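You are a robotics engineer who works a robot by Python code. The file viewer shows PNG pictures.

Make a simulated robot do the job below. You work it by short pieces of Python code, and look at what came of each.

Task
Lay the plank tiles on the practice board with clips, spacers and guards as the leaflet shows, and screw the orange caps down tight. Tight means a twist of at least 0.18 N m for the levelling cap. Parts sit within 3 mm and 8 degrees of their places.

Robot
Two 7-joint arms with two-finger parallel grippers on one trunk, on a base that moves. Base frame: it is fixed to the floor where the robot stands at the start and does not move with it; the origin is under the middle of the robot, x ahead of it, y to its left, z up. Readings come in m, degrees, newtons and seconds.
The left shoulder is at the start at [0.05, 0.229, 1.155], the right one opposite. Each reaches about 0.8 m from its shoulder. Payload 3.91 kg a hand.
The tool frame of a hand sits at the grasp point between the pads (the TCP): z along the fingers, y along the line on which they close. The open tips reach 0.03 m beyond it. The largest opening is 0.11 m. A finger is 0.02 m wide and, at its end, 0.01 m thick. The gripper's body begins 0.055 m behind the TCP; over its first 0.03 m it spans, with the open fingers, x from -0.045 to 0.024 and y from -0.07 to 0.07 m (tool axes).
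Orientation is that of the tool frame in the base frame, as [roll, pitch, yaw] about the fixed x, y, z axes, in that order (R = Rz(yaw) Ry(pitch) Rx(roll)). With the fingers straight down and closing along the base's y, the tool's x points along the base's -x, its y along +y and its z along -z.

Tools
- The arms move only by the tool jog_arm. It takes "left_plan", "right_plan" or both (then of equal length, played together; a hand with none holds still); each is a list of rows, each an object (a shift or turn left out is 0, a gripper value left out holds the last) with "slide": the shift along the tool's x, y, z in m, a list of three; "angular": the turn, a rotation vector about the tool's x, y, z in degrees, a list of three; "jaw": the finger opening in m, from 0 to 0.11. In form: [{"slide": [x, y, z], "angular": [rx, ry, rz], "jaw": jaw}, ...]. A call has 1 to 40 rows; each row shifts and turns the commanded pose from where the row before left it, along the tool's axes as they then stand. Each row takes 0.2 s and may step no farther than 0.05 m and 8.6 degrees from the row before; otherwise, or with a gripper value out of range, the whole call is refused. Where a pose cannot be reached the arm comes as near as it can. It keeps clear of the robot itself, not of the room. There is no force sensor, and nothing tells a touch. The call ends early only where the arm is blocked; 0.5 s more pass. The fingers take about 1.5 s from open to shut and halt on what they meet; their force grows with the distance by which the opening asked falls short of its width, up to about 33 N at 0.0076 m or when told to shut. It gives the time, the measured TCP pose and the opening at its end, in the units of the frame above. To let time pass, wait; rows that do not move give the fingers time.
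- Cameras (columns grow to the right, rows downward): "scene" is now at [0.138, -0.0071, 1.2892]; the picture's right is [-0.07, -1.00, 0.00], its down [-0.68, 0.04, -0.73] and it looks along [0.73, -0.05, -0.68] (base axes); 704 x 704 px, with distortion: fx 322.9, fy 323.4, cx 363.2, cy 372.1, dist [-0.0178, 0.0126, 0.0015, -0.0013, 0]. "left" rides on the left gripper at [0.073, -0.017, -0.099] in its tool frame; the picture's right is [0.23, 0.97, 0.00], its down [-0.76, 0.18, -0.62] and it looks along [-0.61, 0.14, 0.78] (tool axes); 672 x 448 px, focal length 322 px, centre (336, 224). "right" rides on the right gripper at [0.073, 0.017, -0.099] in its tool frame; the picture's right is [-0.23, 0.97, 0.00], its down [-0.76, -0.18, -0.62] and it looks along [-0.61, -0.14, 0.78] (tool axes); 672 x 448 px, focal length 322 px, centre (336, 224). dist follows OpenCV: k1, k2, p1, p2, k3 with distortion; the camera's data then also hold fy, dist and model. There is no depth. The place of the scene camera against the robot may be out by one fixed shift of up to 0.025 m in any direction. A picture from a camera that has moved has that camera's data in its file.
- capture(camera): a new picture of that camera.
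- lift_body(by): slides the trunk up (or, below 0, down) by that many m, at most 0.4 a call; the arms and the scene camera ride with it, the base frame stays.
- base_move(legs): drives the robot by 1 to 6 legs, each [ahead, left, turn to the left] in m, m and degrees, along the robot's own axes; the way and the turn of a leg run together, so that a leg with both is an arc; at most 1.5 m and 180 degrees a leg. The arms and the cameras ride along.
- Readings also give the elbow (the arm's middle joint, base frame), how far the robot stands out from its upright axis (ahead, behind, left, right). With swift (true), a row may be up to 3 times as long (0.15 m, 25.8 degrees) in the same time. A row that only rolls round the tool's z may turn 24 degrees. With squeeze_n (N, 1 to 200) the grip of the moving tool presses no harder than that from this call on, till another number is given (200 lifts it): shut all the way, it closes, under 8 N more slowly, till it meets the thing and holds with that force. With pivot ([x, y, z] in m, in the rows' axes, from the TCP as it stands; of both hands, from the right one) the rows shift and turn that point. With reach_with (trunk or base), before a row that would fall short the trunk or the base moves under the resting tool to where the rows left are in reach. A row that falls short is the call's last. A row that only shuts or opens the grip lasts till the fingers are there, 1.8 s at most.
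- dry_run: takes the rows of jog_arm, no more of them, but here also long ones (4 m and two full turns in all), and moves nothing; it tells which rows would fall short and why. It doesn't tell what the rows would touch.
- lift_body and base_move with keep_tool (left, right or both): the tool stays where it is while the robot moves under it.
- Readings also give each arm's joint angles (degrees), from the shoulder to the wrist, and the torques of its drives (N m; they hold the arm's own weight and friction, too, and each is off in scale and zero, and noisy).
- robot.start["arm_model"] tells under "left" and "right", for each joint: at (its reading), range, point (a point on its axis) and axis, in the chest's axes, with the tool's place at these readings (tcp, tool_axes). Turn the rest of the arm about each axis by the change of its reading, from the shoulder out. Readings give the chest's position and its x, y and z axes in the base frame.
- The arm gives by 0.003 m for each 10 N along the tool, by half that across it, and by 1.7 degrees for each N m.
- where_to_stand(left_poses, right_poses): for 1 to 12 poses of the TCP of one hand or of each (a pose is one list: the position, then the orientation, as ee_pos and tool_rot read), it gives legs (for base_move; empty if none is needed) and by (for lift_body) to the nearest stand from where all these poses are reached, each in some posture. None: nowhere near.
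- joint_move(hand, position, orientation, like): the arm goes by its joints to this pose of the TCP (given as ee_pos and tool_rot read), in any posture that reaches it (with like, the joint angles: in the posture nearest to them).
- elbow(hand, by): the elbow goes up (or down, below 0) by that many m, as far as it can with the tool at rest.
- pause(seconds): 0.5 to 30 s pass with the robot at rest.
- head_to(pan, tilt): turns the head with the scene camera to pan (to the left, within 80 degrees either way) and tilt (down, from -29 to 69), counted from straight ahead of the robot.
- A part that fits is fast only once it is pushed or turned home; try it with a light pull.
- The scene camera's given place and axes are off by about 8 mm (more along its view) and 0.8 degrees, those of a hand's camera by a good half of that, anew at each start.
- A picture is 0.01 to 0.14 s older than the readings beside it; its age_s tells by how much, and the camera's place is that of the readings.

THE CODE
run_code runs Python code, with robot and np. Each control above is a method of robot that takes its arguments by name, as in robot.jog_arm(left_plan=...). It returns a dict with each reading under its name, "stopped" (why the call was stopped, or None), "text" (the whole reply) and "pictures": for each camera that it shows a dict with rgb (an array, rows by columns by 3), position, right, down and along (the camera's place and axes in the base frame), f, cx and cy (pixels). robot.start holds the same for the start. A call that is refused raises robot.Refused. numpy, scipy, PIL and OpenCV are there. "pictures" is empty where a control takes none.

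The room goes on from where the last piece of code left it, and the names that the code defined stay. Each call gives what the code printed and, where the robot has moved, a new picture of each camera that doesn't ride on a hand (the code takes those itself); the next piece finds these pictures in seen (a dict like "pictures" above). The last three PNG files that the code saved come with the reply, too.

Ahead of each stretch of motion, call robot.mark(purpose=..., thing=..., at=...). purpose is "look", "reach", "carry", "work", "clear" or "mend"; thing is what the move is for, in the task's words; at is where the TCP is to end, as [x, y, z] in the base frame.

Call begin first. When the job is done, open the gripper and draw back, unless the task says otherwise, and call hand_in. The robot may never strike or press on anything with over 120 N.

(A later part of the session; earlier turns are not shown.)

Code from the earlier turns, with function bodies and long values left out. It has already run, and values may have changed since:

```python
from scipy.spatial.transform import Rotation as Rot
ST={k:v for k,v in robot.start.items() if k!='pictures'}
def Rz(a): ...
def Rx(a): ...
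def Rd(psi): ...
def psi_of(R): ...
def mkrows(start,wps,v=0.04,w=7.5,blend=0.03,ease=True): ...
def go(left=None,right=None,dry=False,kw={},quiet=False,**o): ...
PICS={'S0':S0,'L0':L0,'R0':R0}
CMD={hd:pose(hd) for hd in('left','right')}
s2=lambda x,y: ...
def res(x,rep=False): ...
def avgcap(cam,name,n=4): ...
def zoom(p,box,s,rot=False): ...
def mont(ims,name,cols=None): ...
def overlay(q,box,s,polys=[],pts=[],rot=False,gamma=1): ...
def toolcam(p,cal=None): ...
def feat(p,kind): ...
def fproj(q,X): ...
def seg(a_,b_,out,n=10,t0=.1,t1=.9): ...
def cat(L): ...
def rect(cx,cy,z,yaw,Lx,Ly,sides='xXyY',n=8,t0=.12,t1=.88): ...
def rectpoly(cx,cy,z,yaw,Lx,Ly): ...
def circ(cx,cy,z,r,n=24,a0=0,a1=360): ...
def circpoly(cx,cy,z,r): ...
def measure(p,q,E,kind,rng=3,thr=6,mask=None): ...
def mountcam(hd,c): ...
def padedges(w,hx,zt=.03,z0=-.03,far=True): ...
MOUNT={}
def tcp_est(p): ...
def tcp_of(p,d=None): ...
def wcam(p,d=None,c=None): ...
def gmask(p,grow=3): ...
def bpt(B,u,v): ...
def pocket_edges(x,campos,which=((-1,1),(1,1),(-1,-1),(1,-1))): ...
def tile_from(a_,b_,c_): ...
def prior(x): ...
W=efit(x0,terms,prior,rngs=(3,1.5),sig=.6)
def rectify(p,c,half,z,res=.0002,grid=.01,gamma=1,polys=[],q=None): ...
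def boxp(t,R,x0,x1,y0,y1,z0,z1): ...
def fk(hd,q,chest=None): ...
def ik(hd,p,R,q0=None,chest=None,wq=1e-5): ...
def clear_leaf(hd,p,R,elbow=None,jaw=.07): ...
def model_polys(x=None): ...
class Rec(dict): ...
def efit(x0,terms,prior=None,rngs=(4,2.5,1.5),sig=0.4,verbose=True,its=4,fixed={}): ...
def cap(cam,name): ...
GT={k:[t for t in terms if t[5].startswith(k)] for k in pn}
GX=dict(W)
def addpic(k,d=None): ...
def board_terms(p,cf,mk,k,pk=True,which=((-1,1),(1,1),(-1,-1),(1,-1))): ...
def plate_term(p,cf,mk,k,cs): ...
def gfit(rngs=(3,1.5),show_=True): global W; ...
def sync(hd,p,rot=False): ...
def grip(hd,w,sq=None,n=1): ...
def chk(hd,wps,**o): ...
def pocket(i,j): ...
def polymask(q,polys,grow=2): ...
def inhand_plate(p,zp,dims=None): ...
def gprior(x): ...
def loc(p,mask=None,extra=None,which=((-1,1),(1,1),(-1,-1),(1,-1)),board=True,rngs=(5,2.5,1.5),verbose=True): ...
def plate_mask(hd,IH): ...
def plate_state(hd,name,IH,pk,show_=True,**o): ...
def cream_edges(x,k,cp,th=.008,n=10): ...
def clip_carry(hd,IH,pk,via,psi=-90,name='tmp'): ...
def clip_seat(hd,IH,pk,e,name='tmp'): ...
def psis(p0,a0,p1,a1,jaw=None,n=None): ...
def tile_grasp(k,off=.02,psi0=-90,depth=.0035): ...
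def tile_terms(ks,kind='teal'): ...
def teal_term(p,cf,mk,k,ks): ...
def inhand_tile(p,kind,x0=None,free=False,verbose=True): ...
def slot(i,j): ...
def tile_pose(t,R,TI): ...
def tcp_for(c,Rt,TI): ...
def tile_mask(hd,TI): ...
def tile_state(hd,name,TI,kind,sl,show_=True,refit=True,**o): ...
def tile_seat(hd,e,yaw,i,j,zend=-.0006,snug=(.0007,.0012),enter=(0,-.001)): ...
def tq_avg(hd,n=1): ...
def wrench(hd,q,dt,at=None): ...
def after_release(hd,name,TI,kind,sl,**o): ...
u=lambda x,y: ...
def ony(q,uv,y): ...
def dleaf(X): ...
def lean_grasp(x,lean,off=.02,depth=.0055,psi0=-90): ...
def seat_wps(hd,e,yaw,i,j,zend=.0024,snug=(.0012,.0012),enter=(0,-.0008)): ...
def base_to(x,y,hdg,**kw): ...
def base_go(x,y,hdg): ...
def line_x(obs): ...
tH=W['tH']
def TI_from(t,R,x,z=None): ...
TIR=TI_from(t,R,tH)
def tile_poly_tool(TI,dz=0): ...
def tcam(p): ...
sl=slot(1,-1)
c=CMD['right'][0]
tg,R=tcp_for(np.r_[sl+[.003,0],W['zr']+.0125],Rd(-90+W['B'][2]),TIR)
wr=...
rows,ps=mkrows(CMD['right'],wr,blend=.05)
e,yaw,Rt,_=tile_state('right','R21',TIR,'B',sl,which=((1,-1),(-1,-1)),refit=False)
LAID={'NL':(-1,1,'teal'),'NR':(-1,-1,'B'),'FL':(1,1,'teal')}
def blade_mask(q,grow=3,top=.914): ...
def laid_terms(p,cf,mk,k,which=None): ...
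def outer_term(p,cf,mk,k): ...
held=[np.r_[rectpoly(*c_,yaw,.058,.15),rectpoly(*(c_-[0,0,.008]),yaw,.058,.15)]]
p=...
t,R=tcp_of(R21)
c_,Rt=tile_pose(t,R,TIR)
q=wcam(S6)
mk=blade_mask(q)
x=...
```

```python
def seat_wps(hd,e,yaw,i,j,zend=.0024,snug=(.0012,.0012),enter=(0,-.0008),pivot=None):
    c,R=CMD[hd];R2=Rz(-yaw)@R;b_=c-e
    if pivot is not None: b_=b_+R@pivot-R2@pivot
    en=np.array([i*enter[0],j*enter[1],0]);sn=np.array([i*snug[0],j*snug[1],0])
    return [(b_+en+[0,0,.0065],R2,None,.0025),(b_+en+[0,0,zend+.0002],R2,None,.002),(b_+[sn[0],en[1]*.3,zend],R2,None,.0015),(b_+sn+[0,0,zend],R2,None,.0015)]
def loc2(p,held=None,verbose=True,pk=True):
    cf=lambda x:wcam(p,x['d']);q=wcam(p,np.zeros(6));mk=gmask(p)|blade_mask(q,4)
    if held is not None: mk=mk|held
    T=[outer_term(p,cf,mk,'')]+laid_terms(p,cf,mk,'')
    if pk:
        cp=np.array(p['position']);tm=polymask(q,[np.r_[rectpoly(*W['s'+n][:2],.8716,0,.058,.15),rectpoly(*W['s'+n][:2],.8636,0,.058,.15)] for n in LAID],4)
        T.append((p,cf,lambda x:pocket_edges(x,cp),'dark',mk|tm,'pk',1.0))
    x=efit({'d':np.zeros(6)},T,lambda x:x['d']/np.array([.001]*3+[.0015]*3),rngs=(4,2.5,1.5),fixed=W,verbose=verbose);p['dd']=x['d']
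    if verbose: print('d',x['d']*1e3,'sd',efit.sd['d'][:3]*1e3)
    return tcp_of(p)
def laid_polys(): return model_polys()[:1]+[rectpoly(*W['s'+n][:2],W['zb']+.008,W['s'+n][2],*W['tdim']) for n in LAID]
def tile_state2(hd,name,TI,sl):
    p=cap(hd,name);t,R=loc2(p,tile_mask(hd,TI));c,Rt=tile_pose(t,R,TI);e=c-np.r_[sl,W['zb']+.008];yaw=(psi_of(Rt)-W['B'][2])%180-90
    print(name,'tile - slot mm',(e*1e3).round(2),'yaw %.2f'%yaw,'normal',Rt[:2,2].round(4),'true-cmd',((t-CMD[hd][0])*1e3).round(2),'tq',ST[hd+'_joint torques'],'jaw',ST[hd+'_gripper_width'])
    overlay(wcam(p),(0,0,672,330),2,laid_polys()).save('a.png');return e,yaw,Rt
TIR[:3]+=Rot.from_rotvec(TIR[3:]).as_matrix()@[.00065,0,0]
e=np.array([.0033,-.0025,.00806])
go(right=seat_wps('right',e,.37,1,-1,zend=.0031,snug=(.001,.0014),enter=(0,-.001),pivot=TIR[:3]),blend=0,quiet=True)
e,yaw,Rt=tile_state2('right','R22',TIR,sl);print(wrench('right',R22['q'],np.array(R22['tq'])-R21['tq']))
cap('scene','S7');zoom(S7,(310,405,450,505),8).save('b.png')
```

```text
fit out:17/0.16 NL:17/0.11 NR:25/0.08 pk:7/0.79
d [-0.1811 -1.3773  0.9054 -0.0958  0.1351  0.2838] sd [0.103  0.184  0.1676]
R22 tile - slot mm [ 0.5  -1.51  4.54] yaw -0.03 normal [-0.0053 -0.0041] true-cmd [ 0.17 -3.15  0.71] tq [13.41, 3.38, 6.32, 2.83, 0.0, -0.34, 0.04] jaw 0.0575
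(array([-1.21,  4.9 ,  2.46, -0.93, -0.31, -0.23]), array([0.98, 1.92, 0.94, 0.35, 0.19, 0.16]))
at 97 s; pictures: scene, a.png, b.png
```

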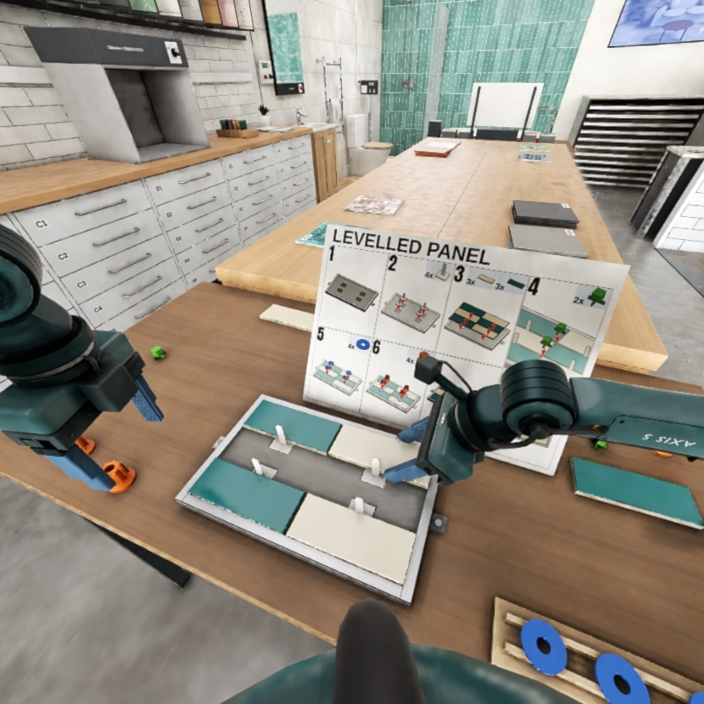

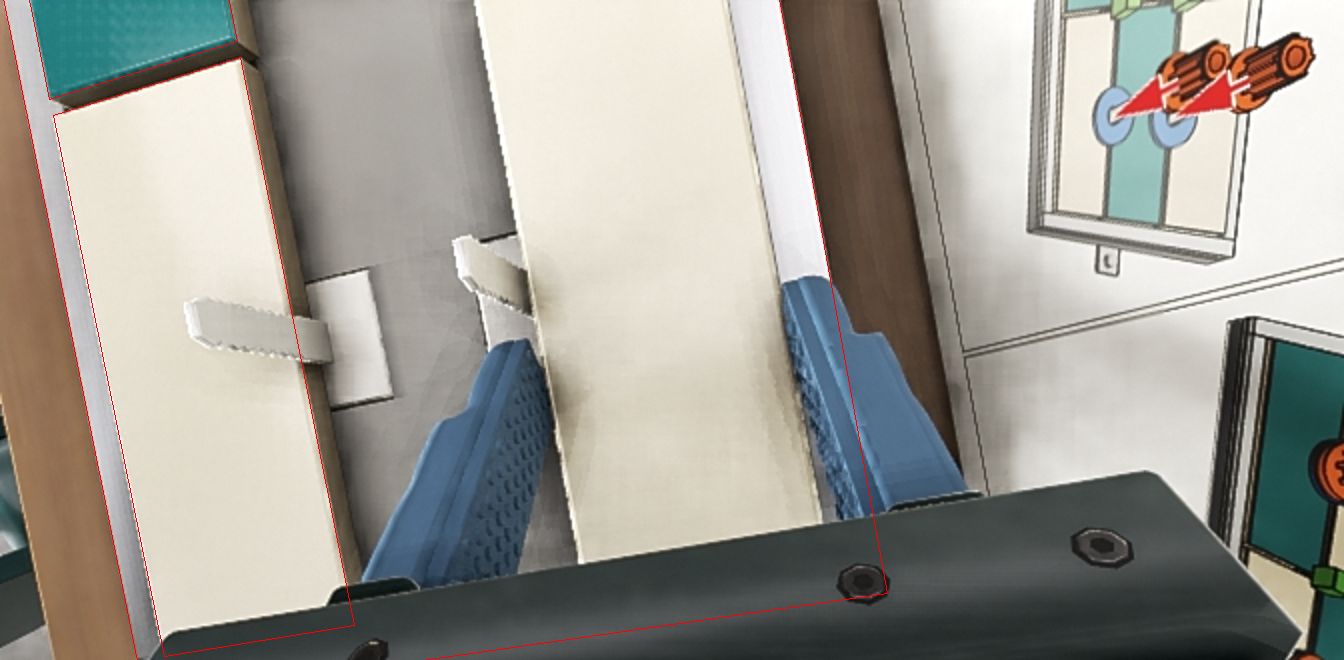

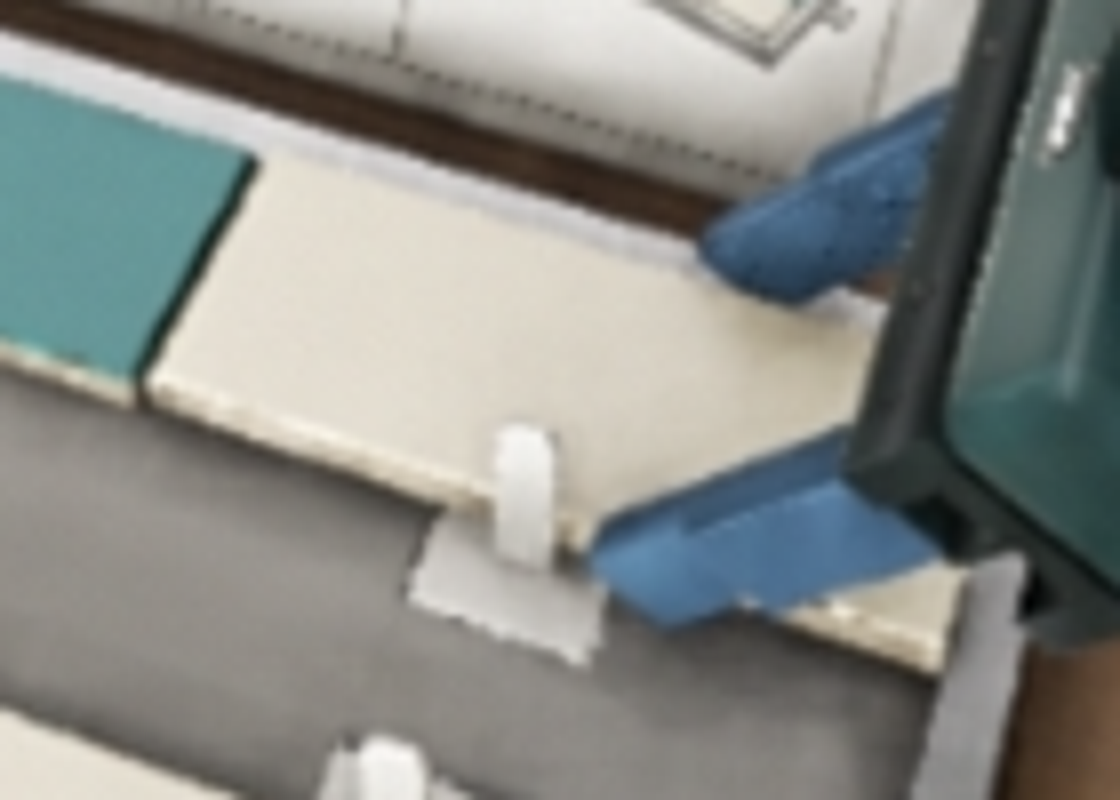

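```python
c=CMD['right'][0]
go(right=[(c+[-.0002,.0011,0],None,None,.003)],quiet=True)
e,yaw,Rt=tile_state2('right','R23',TIR,sl);print(wrench('right',R23['q'],np.array(R23['tq'])-R21['tq']))
```

```text
fit out:17/0.11 NL:17/0.12 NR:25/0.11 pk:7/0.79
d [ 0.0192 -1.6498  1.1769  0.1506  0.5321  1.1901] sd [0.102  0.1827 0.1657]
R23 tile - slot mm [ 0.49 -1.46  4.43] yaw -0.21 normal [-0.0043 -0.0058] true-cmd [ 0.21 -4.16  0.67] tq [14.14, 1.57, 6.26, 3.14, -0.01, -0.54, 0.03] jaw 0.0575
(array([-0.11, -1.02,  2.41, -0.07, -0.12, -0.12]), array([0.98, 1.92, 0.94, 0.35, 0.19, 0.15]))
at 98 s; pictures: scene, a.png
```

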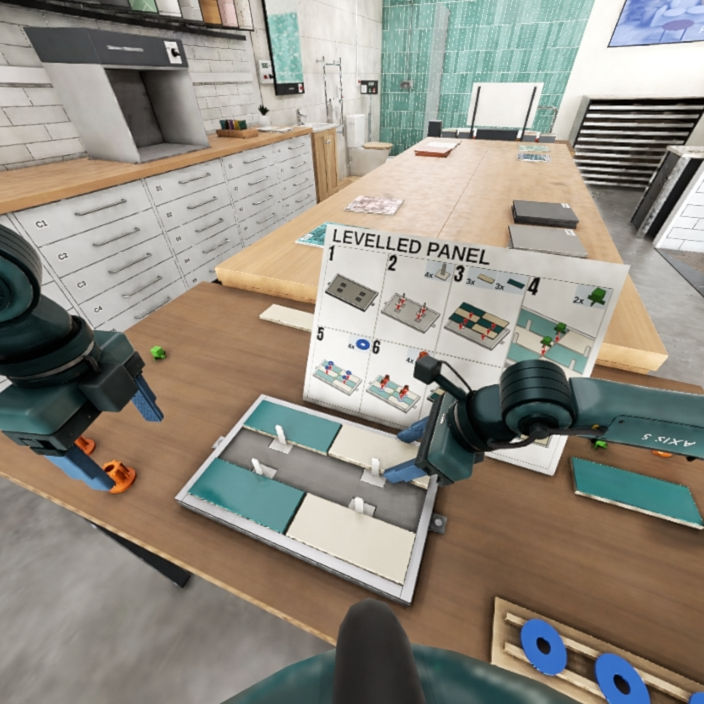

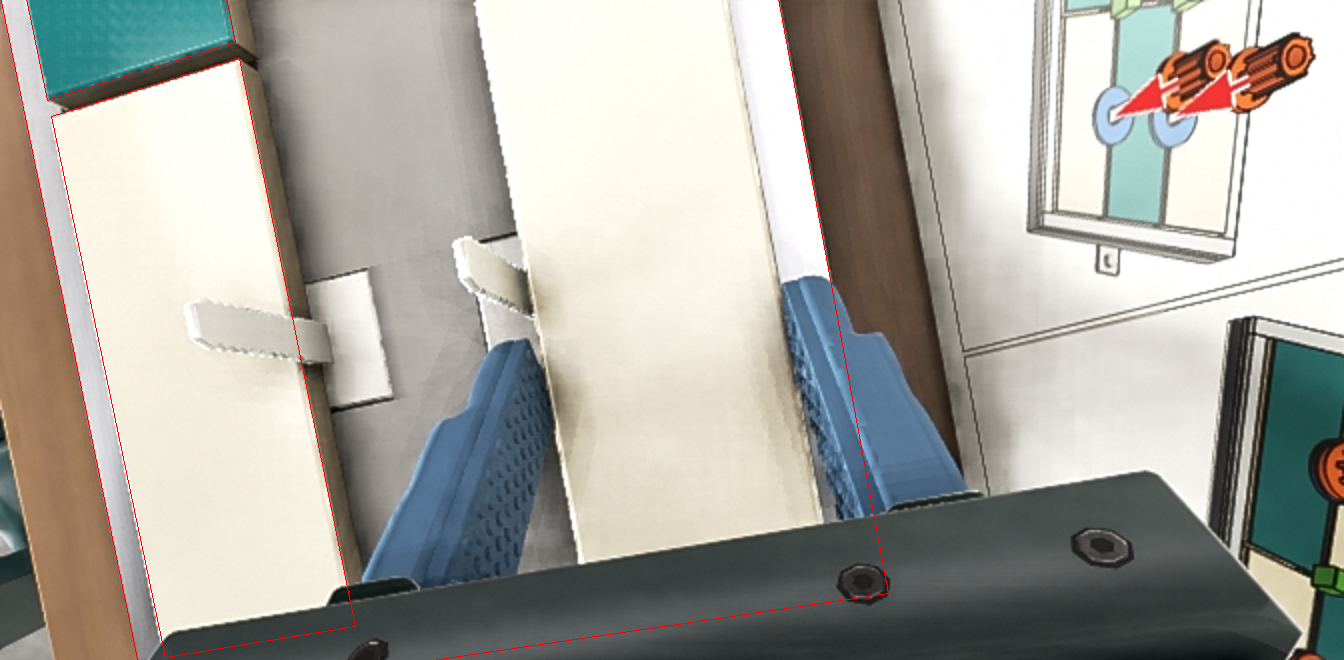

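```python
c=CMD['right'][0]
go(right=[(c+[0,0,.0013],None,None,.003),(c+[0,0,.0013],None,None),(c+[0,0,-.0002],None,None,.0015)],quiet=True,blend=0,ease=False)
e,yaw,Rt=tile_state2('right','R24',TIR,sl);print(wrench('right',R24['q'],np.array(R24['tq'])-R21['tq']))
```

```text
fit out:17/0.13 NL:17/0.19 NR:25/0.12 pk:7/0.84
d [ 0.1182 -1.5424  0.5066 -0.1909  0.5313  0.5476] sd [0.1018 0.1827 0.1658]
R24 tile - slot mm [ 0.15 -0.34  4.55] yaw -0.11 normal [-0.0057 -0.0051] true-cmd [-0.03 -3.06  0.96] tq [13.34, 2.31, 6.34, 3.36, -0.15, -0.62, 0.04] jaw 0.0575
(array([ 0.92,  2.27,  3.07, -0.85,  0.18,  0.13]), array([0.98, 1.92, 0.94, 0.35, 0.19, 0.15]))
at 98 s; pictures: scene, a.png
```

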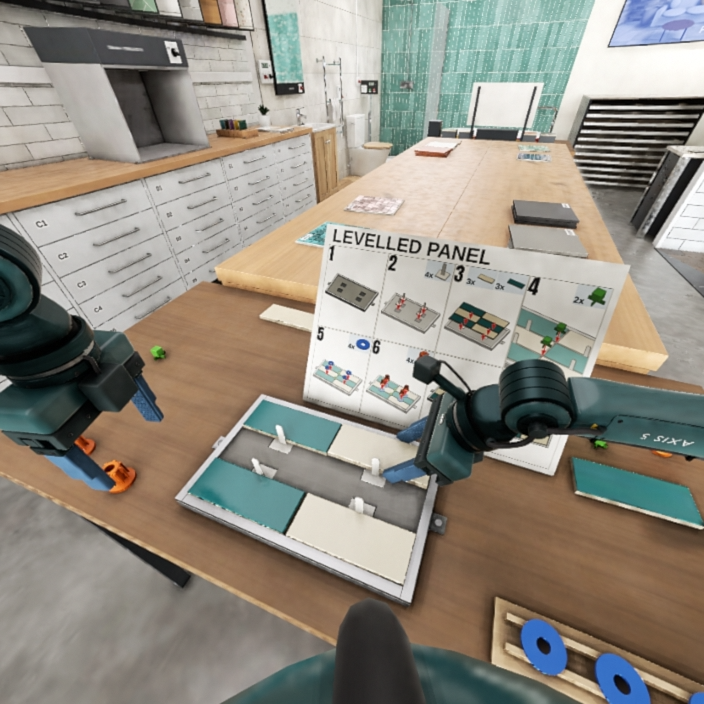

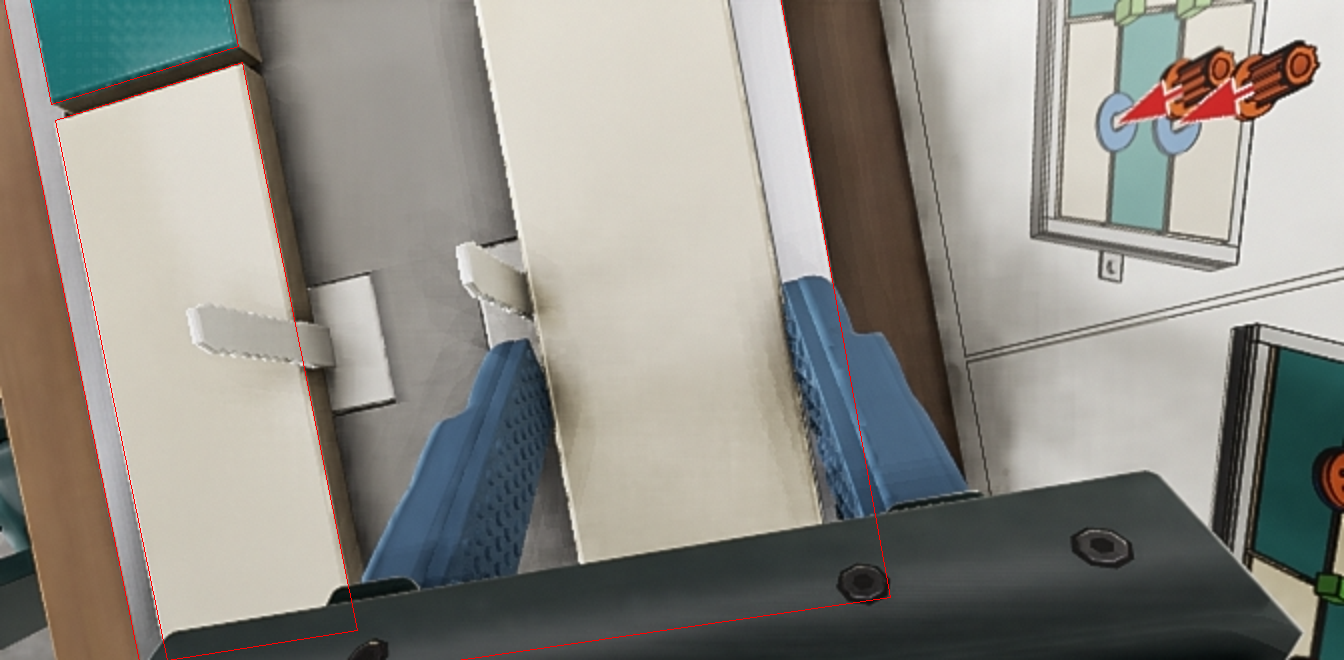

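```python
avgcap('scene','S8',6)
def scene_loc(p,mk0=None):
    cf=lambda x:wcam(p,x['d']);q=wcam(p,np.zeros(6));mk=gmask(p)|blade_mask(q)
    if mk0 is not None: mk=mk|mk0
    x=efit({'d':np.zeros(6)},[outer_term(p,cf,mk,'')]+laid_terms(p,cf,mk,''),lambda x:x['d']/np.array([.001]*3+[.0015]*3),rngs=(3,1.5,1.5),fixed=W);p['dd']=x['d'];return wcam(p)
for p,ee in((S6,[.0033,-.0025,.00806]),(S7,[.0005,-.0015,.0045]),(S8,e)):
    c_=np.r_[sl,W['zb']+.008]+ee;mk=polymask(wcam(p,np.zeros(6)),[np.r_[rectpoly(*c_,0,.058,.15),rectpoly(*(c_-[0,0,.008]),0,.058,.15)]],3);mk[350:490,385:]=True
    q=scene_loc(p,mk);o=[]
    for cc,yw in((np.r_[W['sNR'][:2],W['zb']+.008],W['sNR'][2]),(c_,0)):
        x=efit({'y':0.},[(p,lambda x:q,lambda x:rect(cc[0],cc[1]+x['y'],cc[2],yw,*W['tdim'],'Y',n=24,t0=.15,t1=.8),'R')],rngs=(2,1.5),verbose=False);o.append(x['y']*1e3)
    print('edge bias laid, held',np.round(o,2),'-> held y',ee[1]*1e3+o[1]-o[0])
```

```text
fit out:71/0.17 NL:53/0.11 NR:26/0.27 FL:39/0.13
edge bias laid, held [0.34 1.42] -> held y -1.423880122520173
fit out:71/0.15 NL:53/0.11 NR:26/0.19 FL:38/0.16
edge bias laid, held [0.32 1.44] -> held y -0.38058678147609704
fit out:71/0.15 NL:53/0.13 NR:26/0.22 FL:38/0.15
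edge bias laid, held [0.31 1.19] -> held y 0.5394693807548636
at 98 s; pictures: none, as the robot has not moved
```

```python
mont([overlay(wcam(L22),(580,75,672,155),8,gamma=1.3),overlay(wcam(L23),(610,110,672,190),8,gamma=1.3),overlay(wcam(R4),(400,110,480,190),8),overlay(wcam(R3),(330,120,390,180),10)],'a.png',2)
mont([rectify(L22,(.685,.35),.025,.856,.0001,.005),rectify(L2,(.685,.35),.025,.856,.0001,.005),rectify(R4,(.765,-.476),.025,.856,.0001,.005),rectify(R3,(.765,-.476),.025,.856,.0001,.005)],'b.png',2)
```

```text
at 98 s; pictures: a.png, b.png
```

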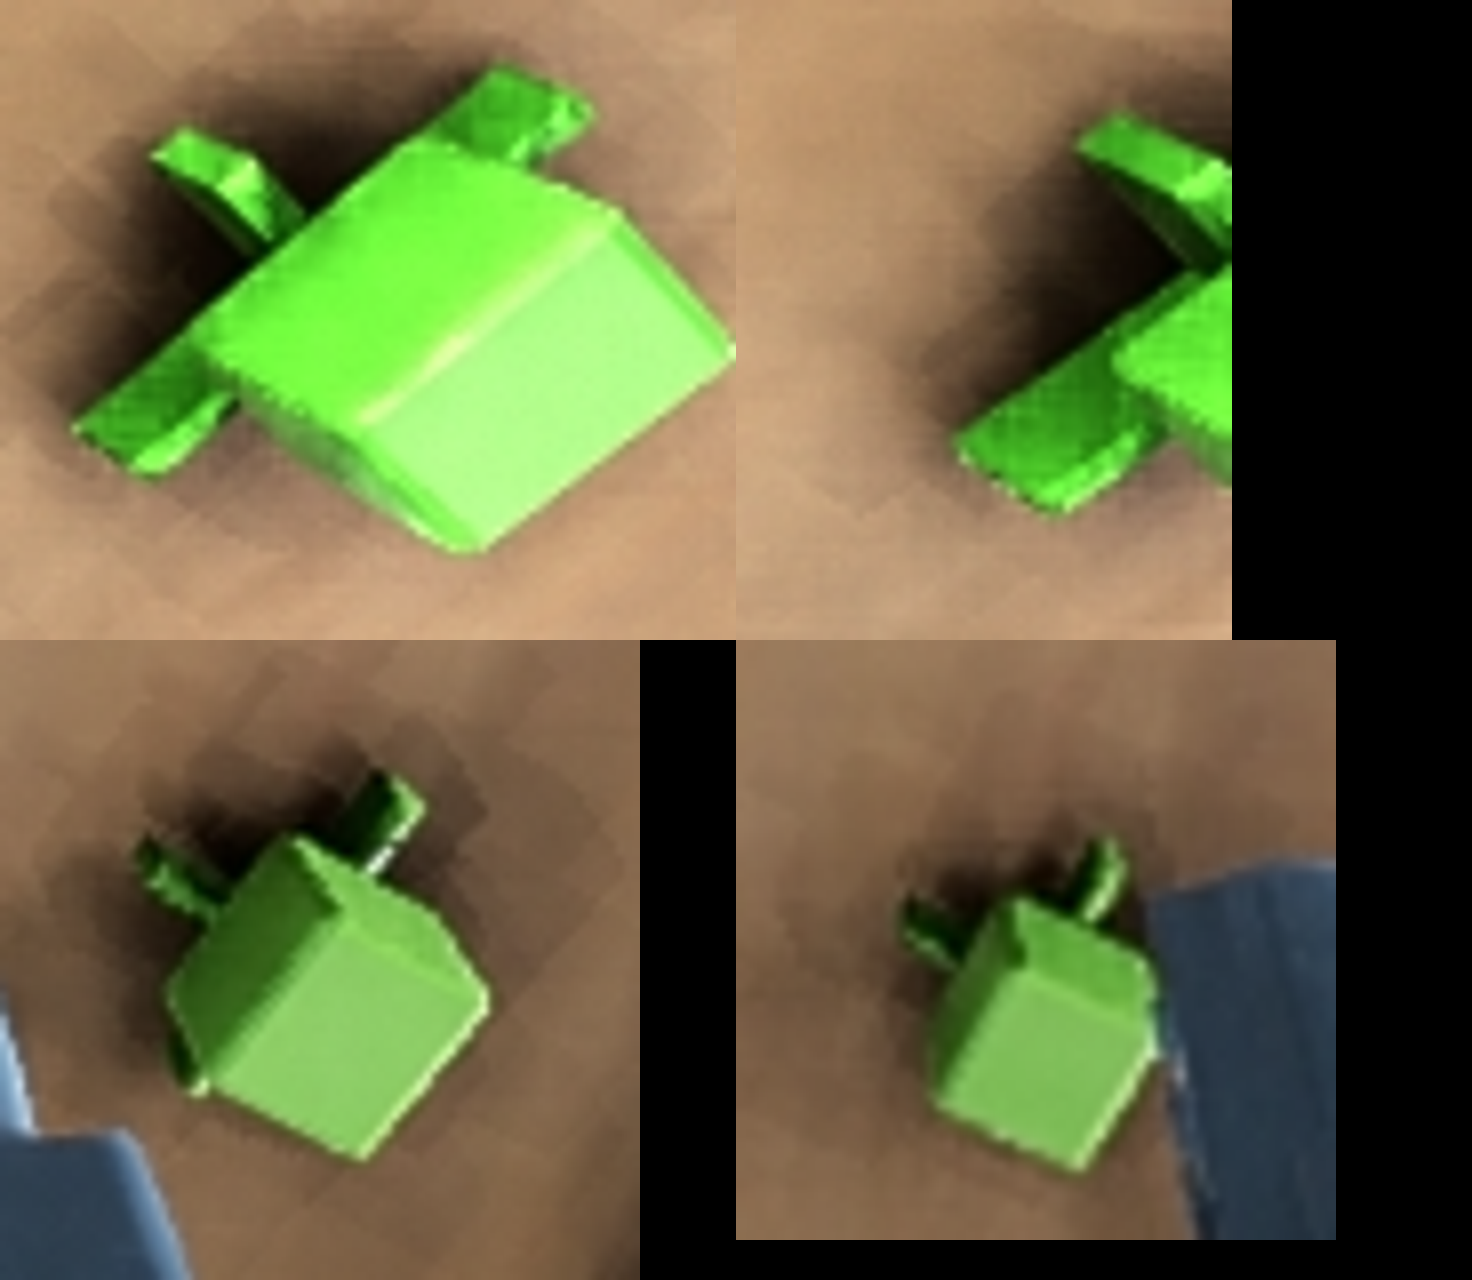

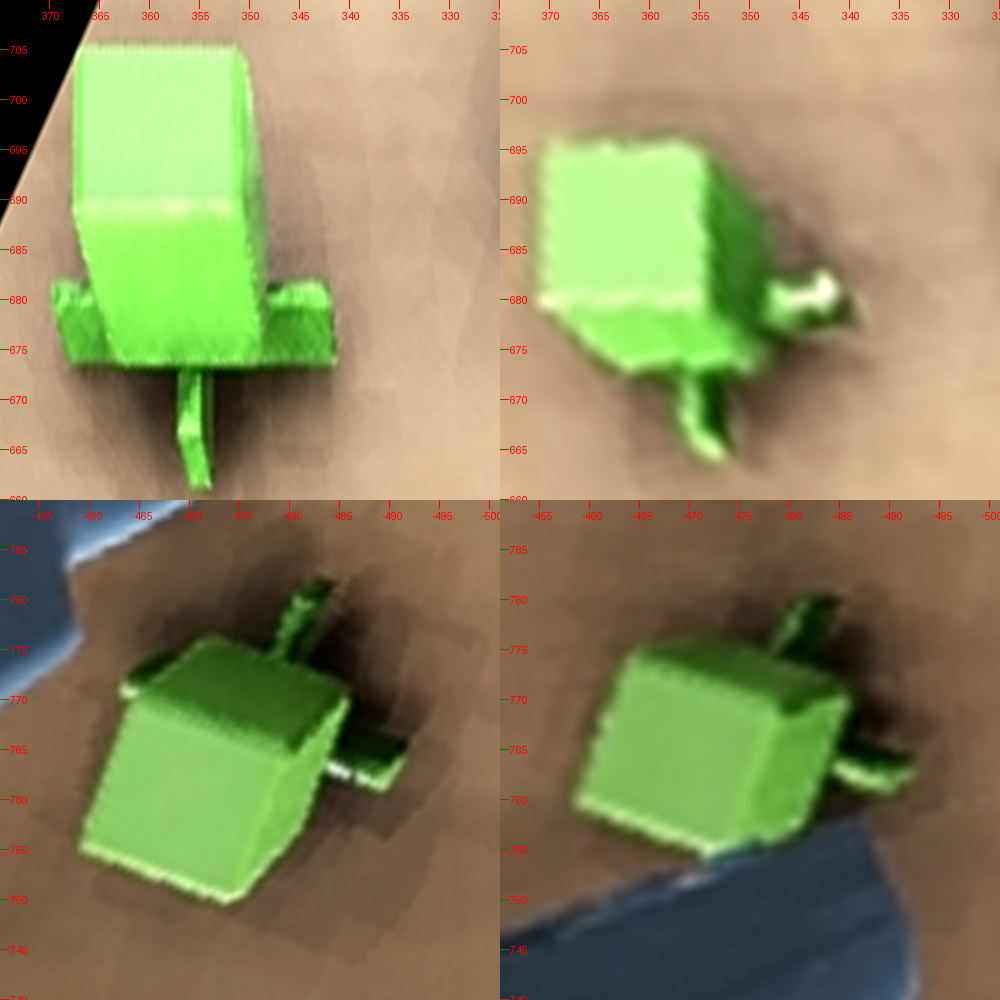

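```python
c=CMD['right'][0]
go(right=[(c+[.0001,-.0002,.0014],None,None,.003),(c+[.0002,-.0007,.0014],None,None),(c+[.0002,-.0007,.0007],None,None,.0015)],quiet=True,blend=0,ease=False)
e,yaw,Rt=tile_state2('right','R25',TIR,sl)
if -.0014<e[1]<.0004 and abs(e[0])<.0007:
    robot.mark(purpose='clear',thing='plank tile',at=[c[0],c[1]-.02,.96])
    grip('right',.068)
    avgcap('scene','S9',3);zoom(S9,(310,405,450,505),8).save('b.png');p=cap('right','R26');zoom(p,(0,0,672,330),2).save('a.png')
```

```text
fit out:17/0.16 NL:17/0.15 NR:25/0.10 pk:11/1.41
d [ 0.4041 -1.1857  0.3852  0.9051 -0.4577  0.9538] sd [0.1025 0.184  0.1676]
R25 tile - slot mm [ 0.39 -1.4   4.62] yaw -0.12 normal [-0.0062 -0.0058] true-cmd [ 0.01 -3.41  0.35] tq [15.31, 2.34, 7.17, 3.16, -0.06, -0.62, -0.02] jaw 0.0575
at 99 s; pictures: scene, a.png
```

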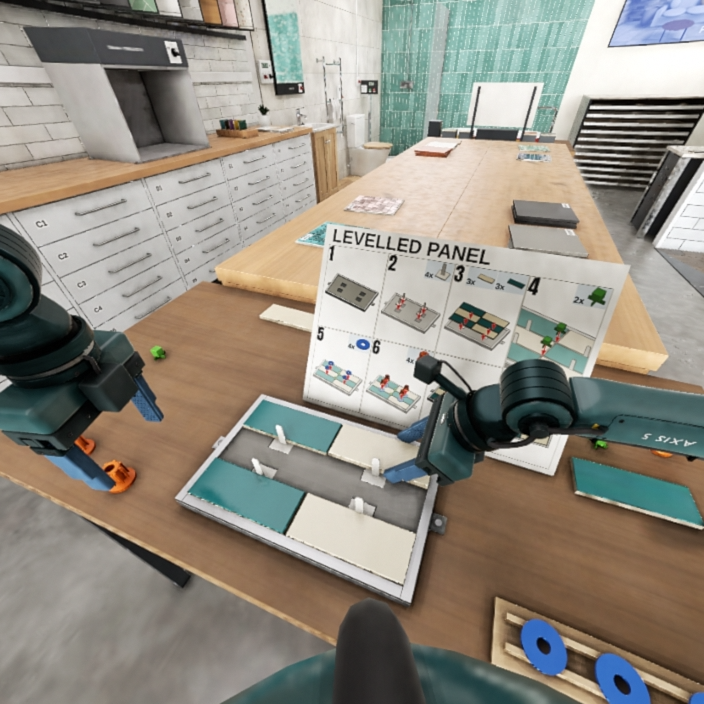

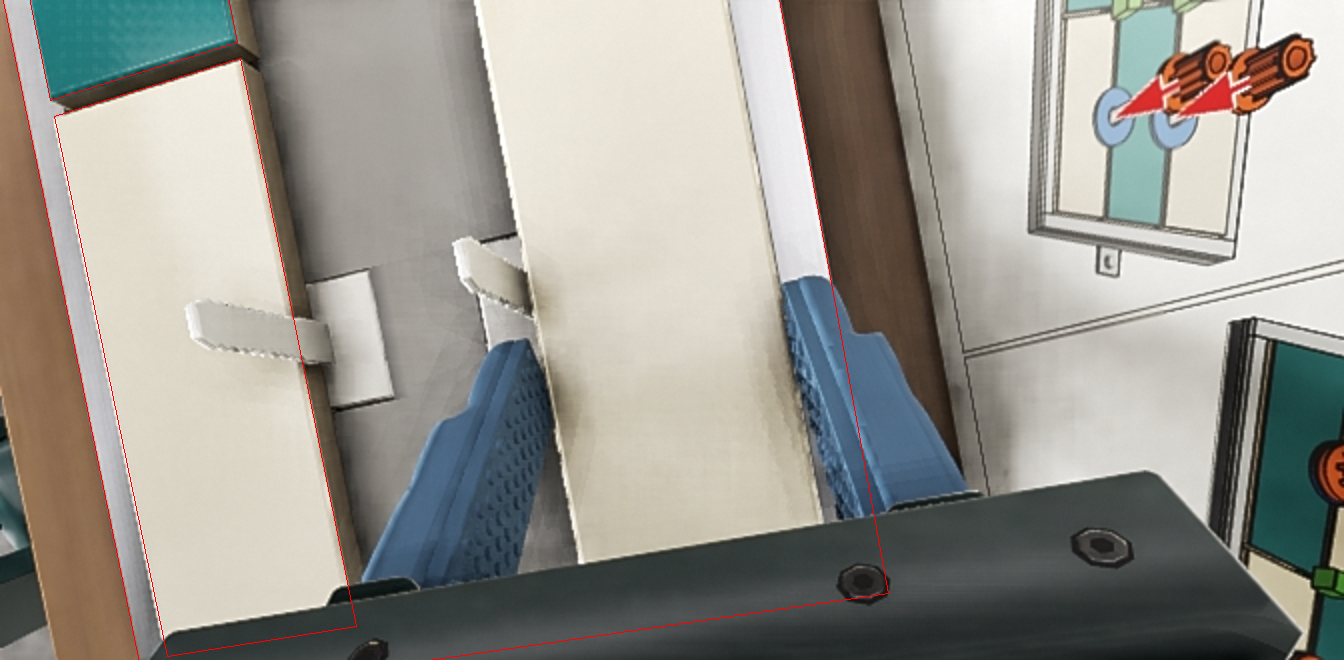

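```python
c=CMD['right'][0]
robot.mark(purpose='clear',thing='plank tile',at=[c[0],c[1]-.02,.96])
grip('right',.068)
avgcap('scene','S9',3);zoom(S9,(310,405,450,505),8).save('b.png');p=cap('right','R26');zoom(p,(0,0,672,330),2).save('a.png')
Rt_=Rot.from_rotvec(TIR[3:]).as_matrix();T0=TIR.copy();T0[:3]+=Rt_@[0,0,.0045]
T2=inhand_tile(p,'B',T0,free=True);t,R=loc2(p,tile_mask('right',T2));c_,Rt=tile_pose(t,R,T2);print((c_-np.r_[sl,W['zb']+.008])*1e3,psi_of(Rt),Rt[:2,2])
```

```text
right jaw 0.0683 t 99.5
fit 0:52/0.37
tile in hand [11.9227 -0.561  46.5156] [ -0.3492 -35.8488   0.2664]
fit out:17/0.10 NL:17/0.09 NR:24/0.14 pk:8/0.82
d [ 0.5261 -1.1726  0.3823  0.7291 -0.1487  1.2904] sd [0.1049 0.1811 0.1693]
[ 0.0982 -1.4724 -0.1285] -90.36215580698456 [-0.0055  0.0127]
at 100 s; pictures: scene, b.png, a.png
```

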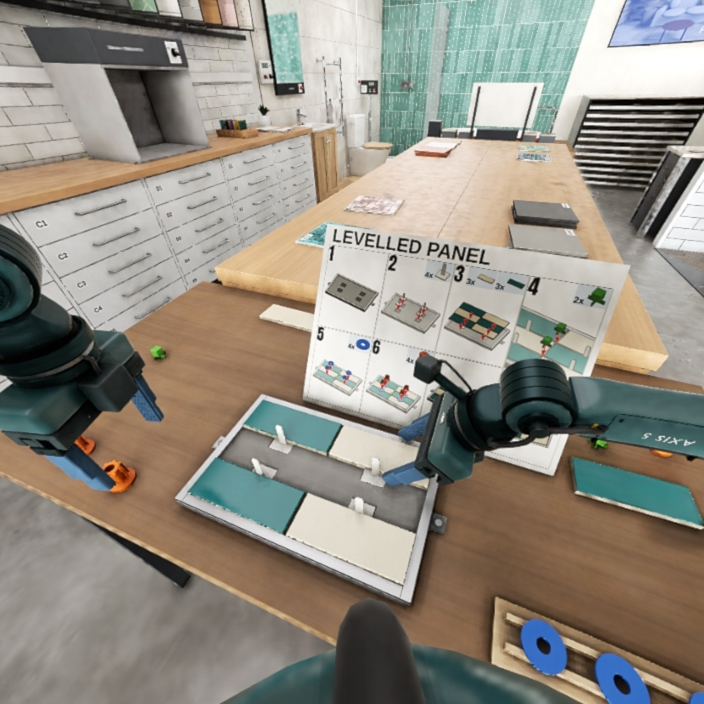

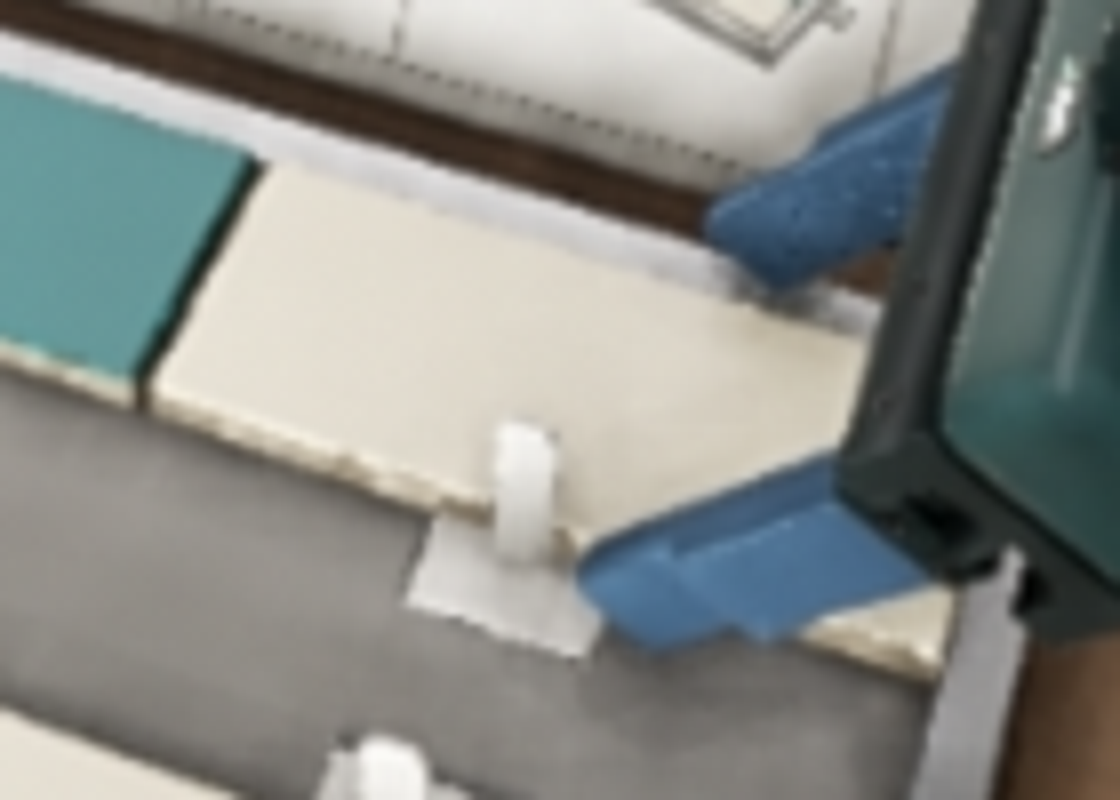

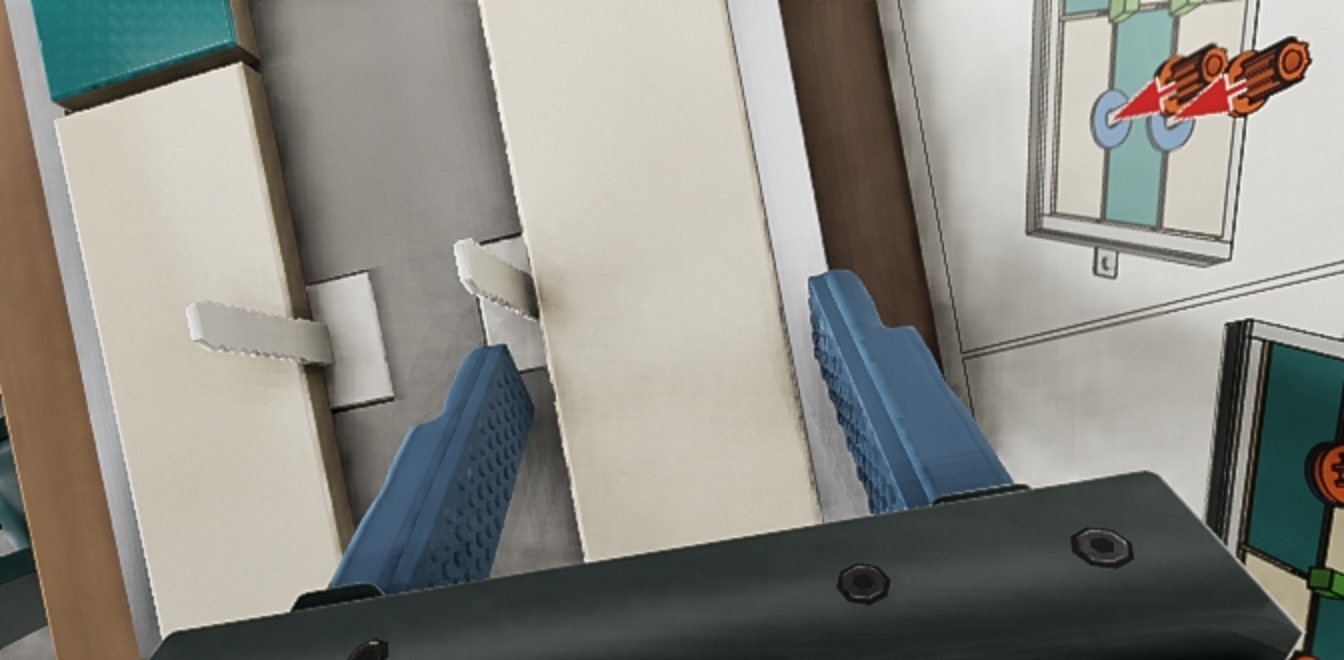

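```python
c,R=CMD['right'];gp,gR=tile_grasp('tR',depth=.002)
wr=[(c+[0,-.02,.045],None,None,.02),([.615,-.42,.965],Rx(18)@Rd(-89),.078),([.665,-.535,.95],gR,None),(gp+[0,0,.03],gR,None,.025)]
assert chk('right',wr)>.012
robot.mark(purpose='reach',thing='plank tile',at=gp.tolist())
go(right=wr)
LAID['FR']=(1,-1,'B');GX['sFR']=np.r_[slot(1,-1)+[0,-.0004],0];W['sFR']=GX['sFR']
avgcap('scene','S10',3)
for k in('S10','R26'):
    p,cf,mk=addpic(k,PICS[k].get('dd'));q=wcam(p);mk=mk|blade_mask(q);GT[k]=[outer_term(p,cf,mk,k)]+laid_terms(p,cf,mk,k)
p,cf,mk=addpic('R27' if cap('right','R27') else 0);GT['R27']=[teal_term(p,cf,mk,'R27',('tR',))]
gfit(show_=False)
for n in LAID: print(n,(W['s'+n]-np.r_[slot(*LAID[n][:2]),0])*[1e3,1e3,1])
print(W['tR'],W['dR27']*1e3)
overlay(wcam(S10),(310,405,460,545),8,laid_polys()).save('b.png');overlay(wcam(R27),(0,0,672,330),2,[rectpoly(*W['tR'][:2],W['zt'],W['tR'][2],*W['tdim'])]).save('a.png')
```

```text
right 14 rows; leaflet clearance 0.030, ik err 0.0000 q end [ 66.  92. -76. 121. -95.  81. -37.]
right p [ 0.6935 -0.5311  0.9155] psi -87.5 tiltvec [-0.003 -0.004] err mm [ 0.9 -1.7  1. ] rot err [-0.2  0.2  0.4] jaw 0.0783 
   q [62.3, 92.6, -72.2, 121.2, -94.1, 81.2, -38.5] tq [7.2, 5.97, 6.32, 0.03, -0.07, -0.04, -0.02] elbow [0.5039, -0.7583, 1.1527]
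t 102.8 chest [0.2259, -0.2933, 1.1507]
7.557588815689087
NL [-0.9438  0.5742 -0.0815]
NR [-0.4727 -0.5     0.1781]
FL [ 0.1539  0.5511 -0.0532]
FR [ 0.1517  0.3982 -0.1197]
[ 0.6919 -0.5095  2.0603] [ 0.0113  0.6473  0.5239  0.2007 -0.0445 -0.1136]
at 103 s; pictures: scene, b.png, a.png
```

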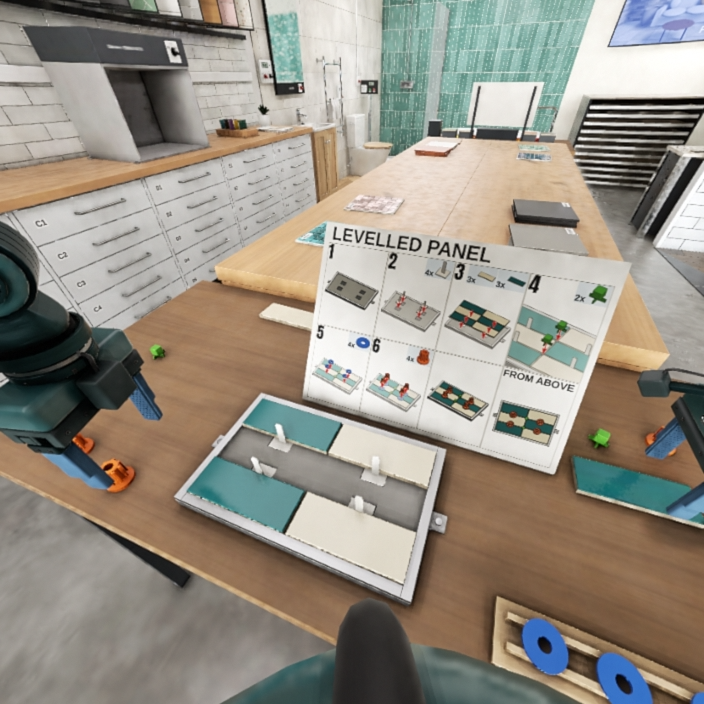

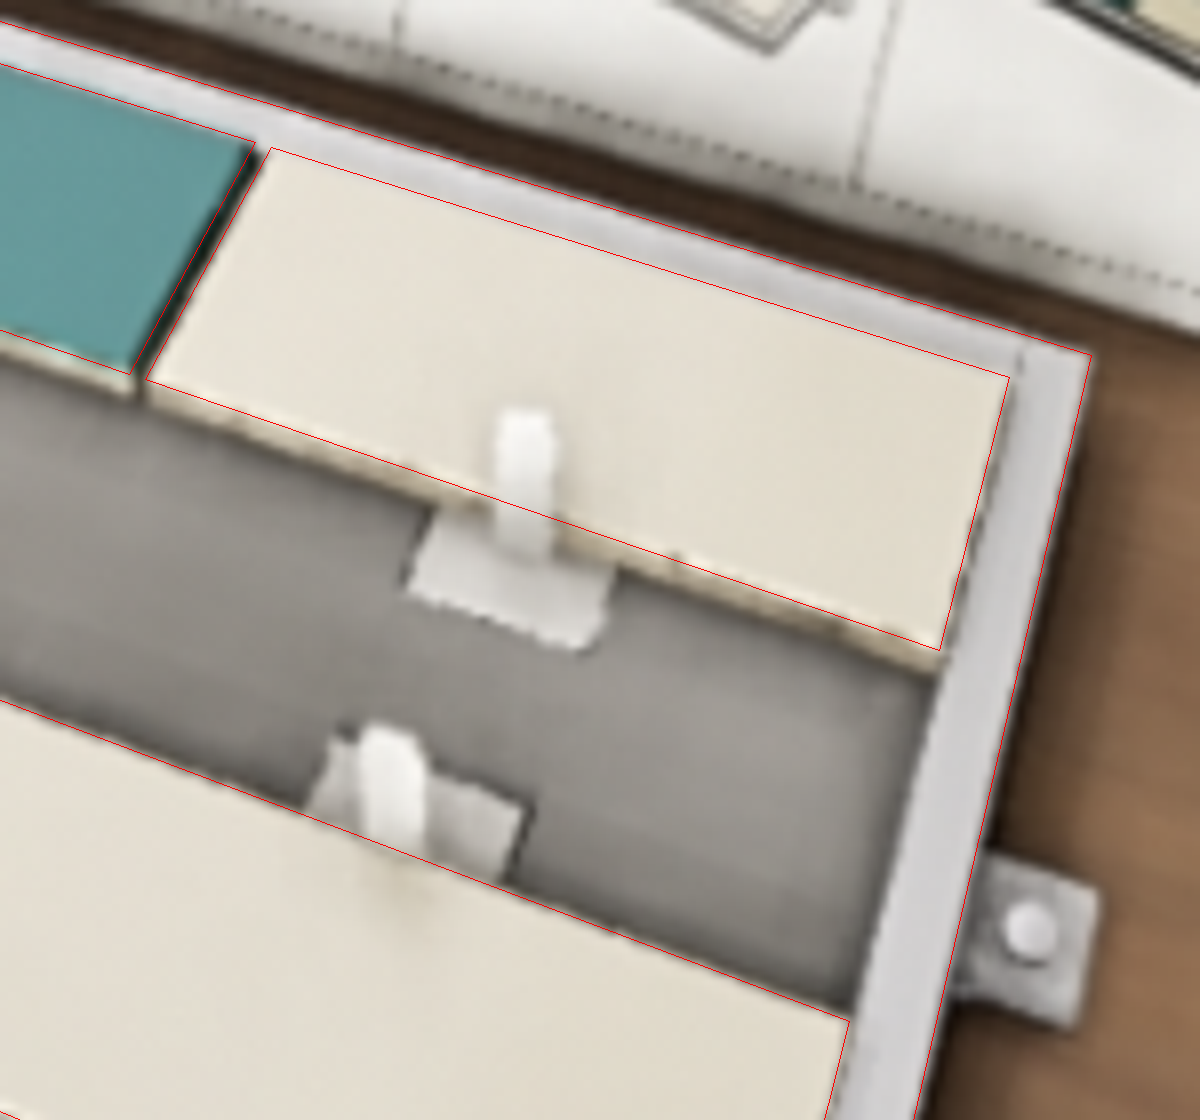

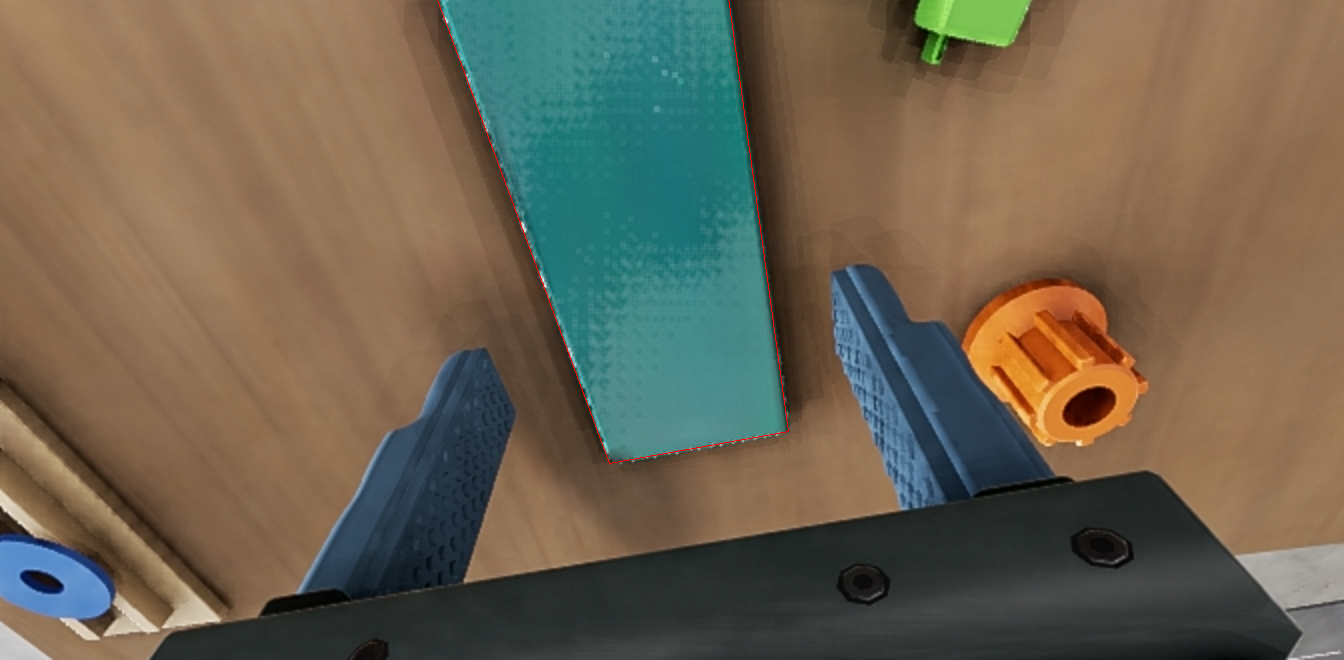

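```python
def blade_polys(c,zT=.9115,hw=.0055,tw=.0038,ch=.004,th=.002):
    o=[]
    for sx in(-1,1):
        x=c[0]+sx*th/2;o.append(np.array([[x,c[1]-hw,W['zb']-.0005],[x,c[1]-hw,zT-ch],[x,c[1]-tw,zT],[x,c[1]+tw,zT],[x,c[1]+hw,zT-ch],[x,c[1]+hw,W['zb']-.0005]]))
    return o
ims=[]
for p,ij in((R26,(-1,-1)),(R26,(1,-1)),(R15,(1,-1)),(L34,(-1,1)),(L34,(1,1)),(L28,(1,1))):
    q=wcam(p);c=pocket(*ij);u,v=fproj(q,np.array([[c[0],c[1],.893]]))[0].astype(int)
    ims.append(overlay(q,(u-48,v-48,u+48,v+48),5,blade_polys(c),gamma=2))
mont(ims,'a.png',3)
```

```text
at 103 s; pictures: a.png
```

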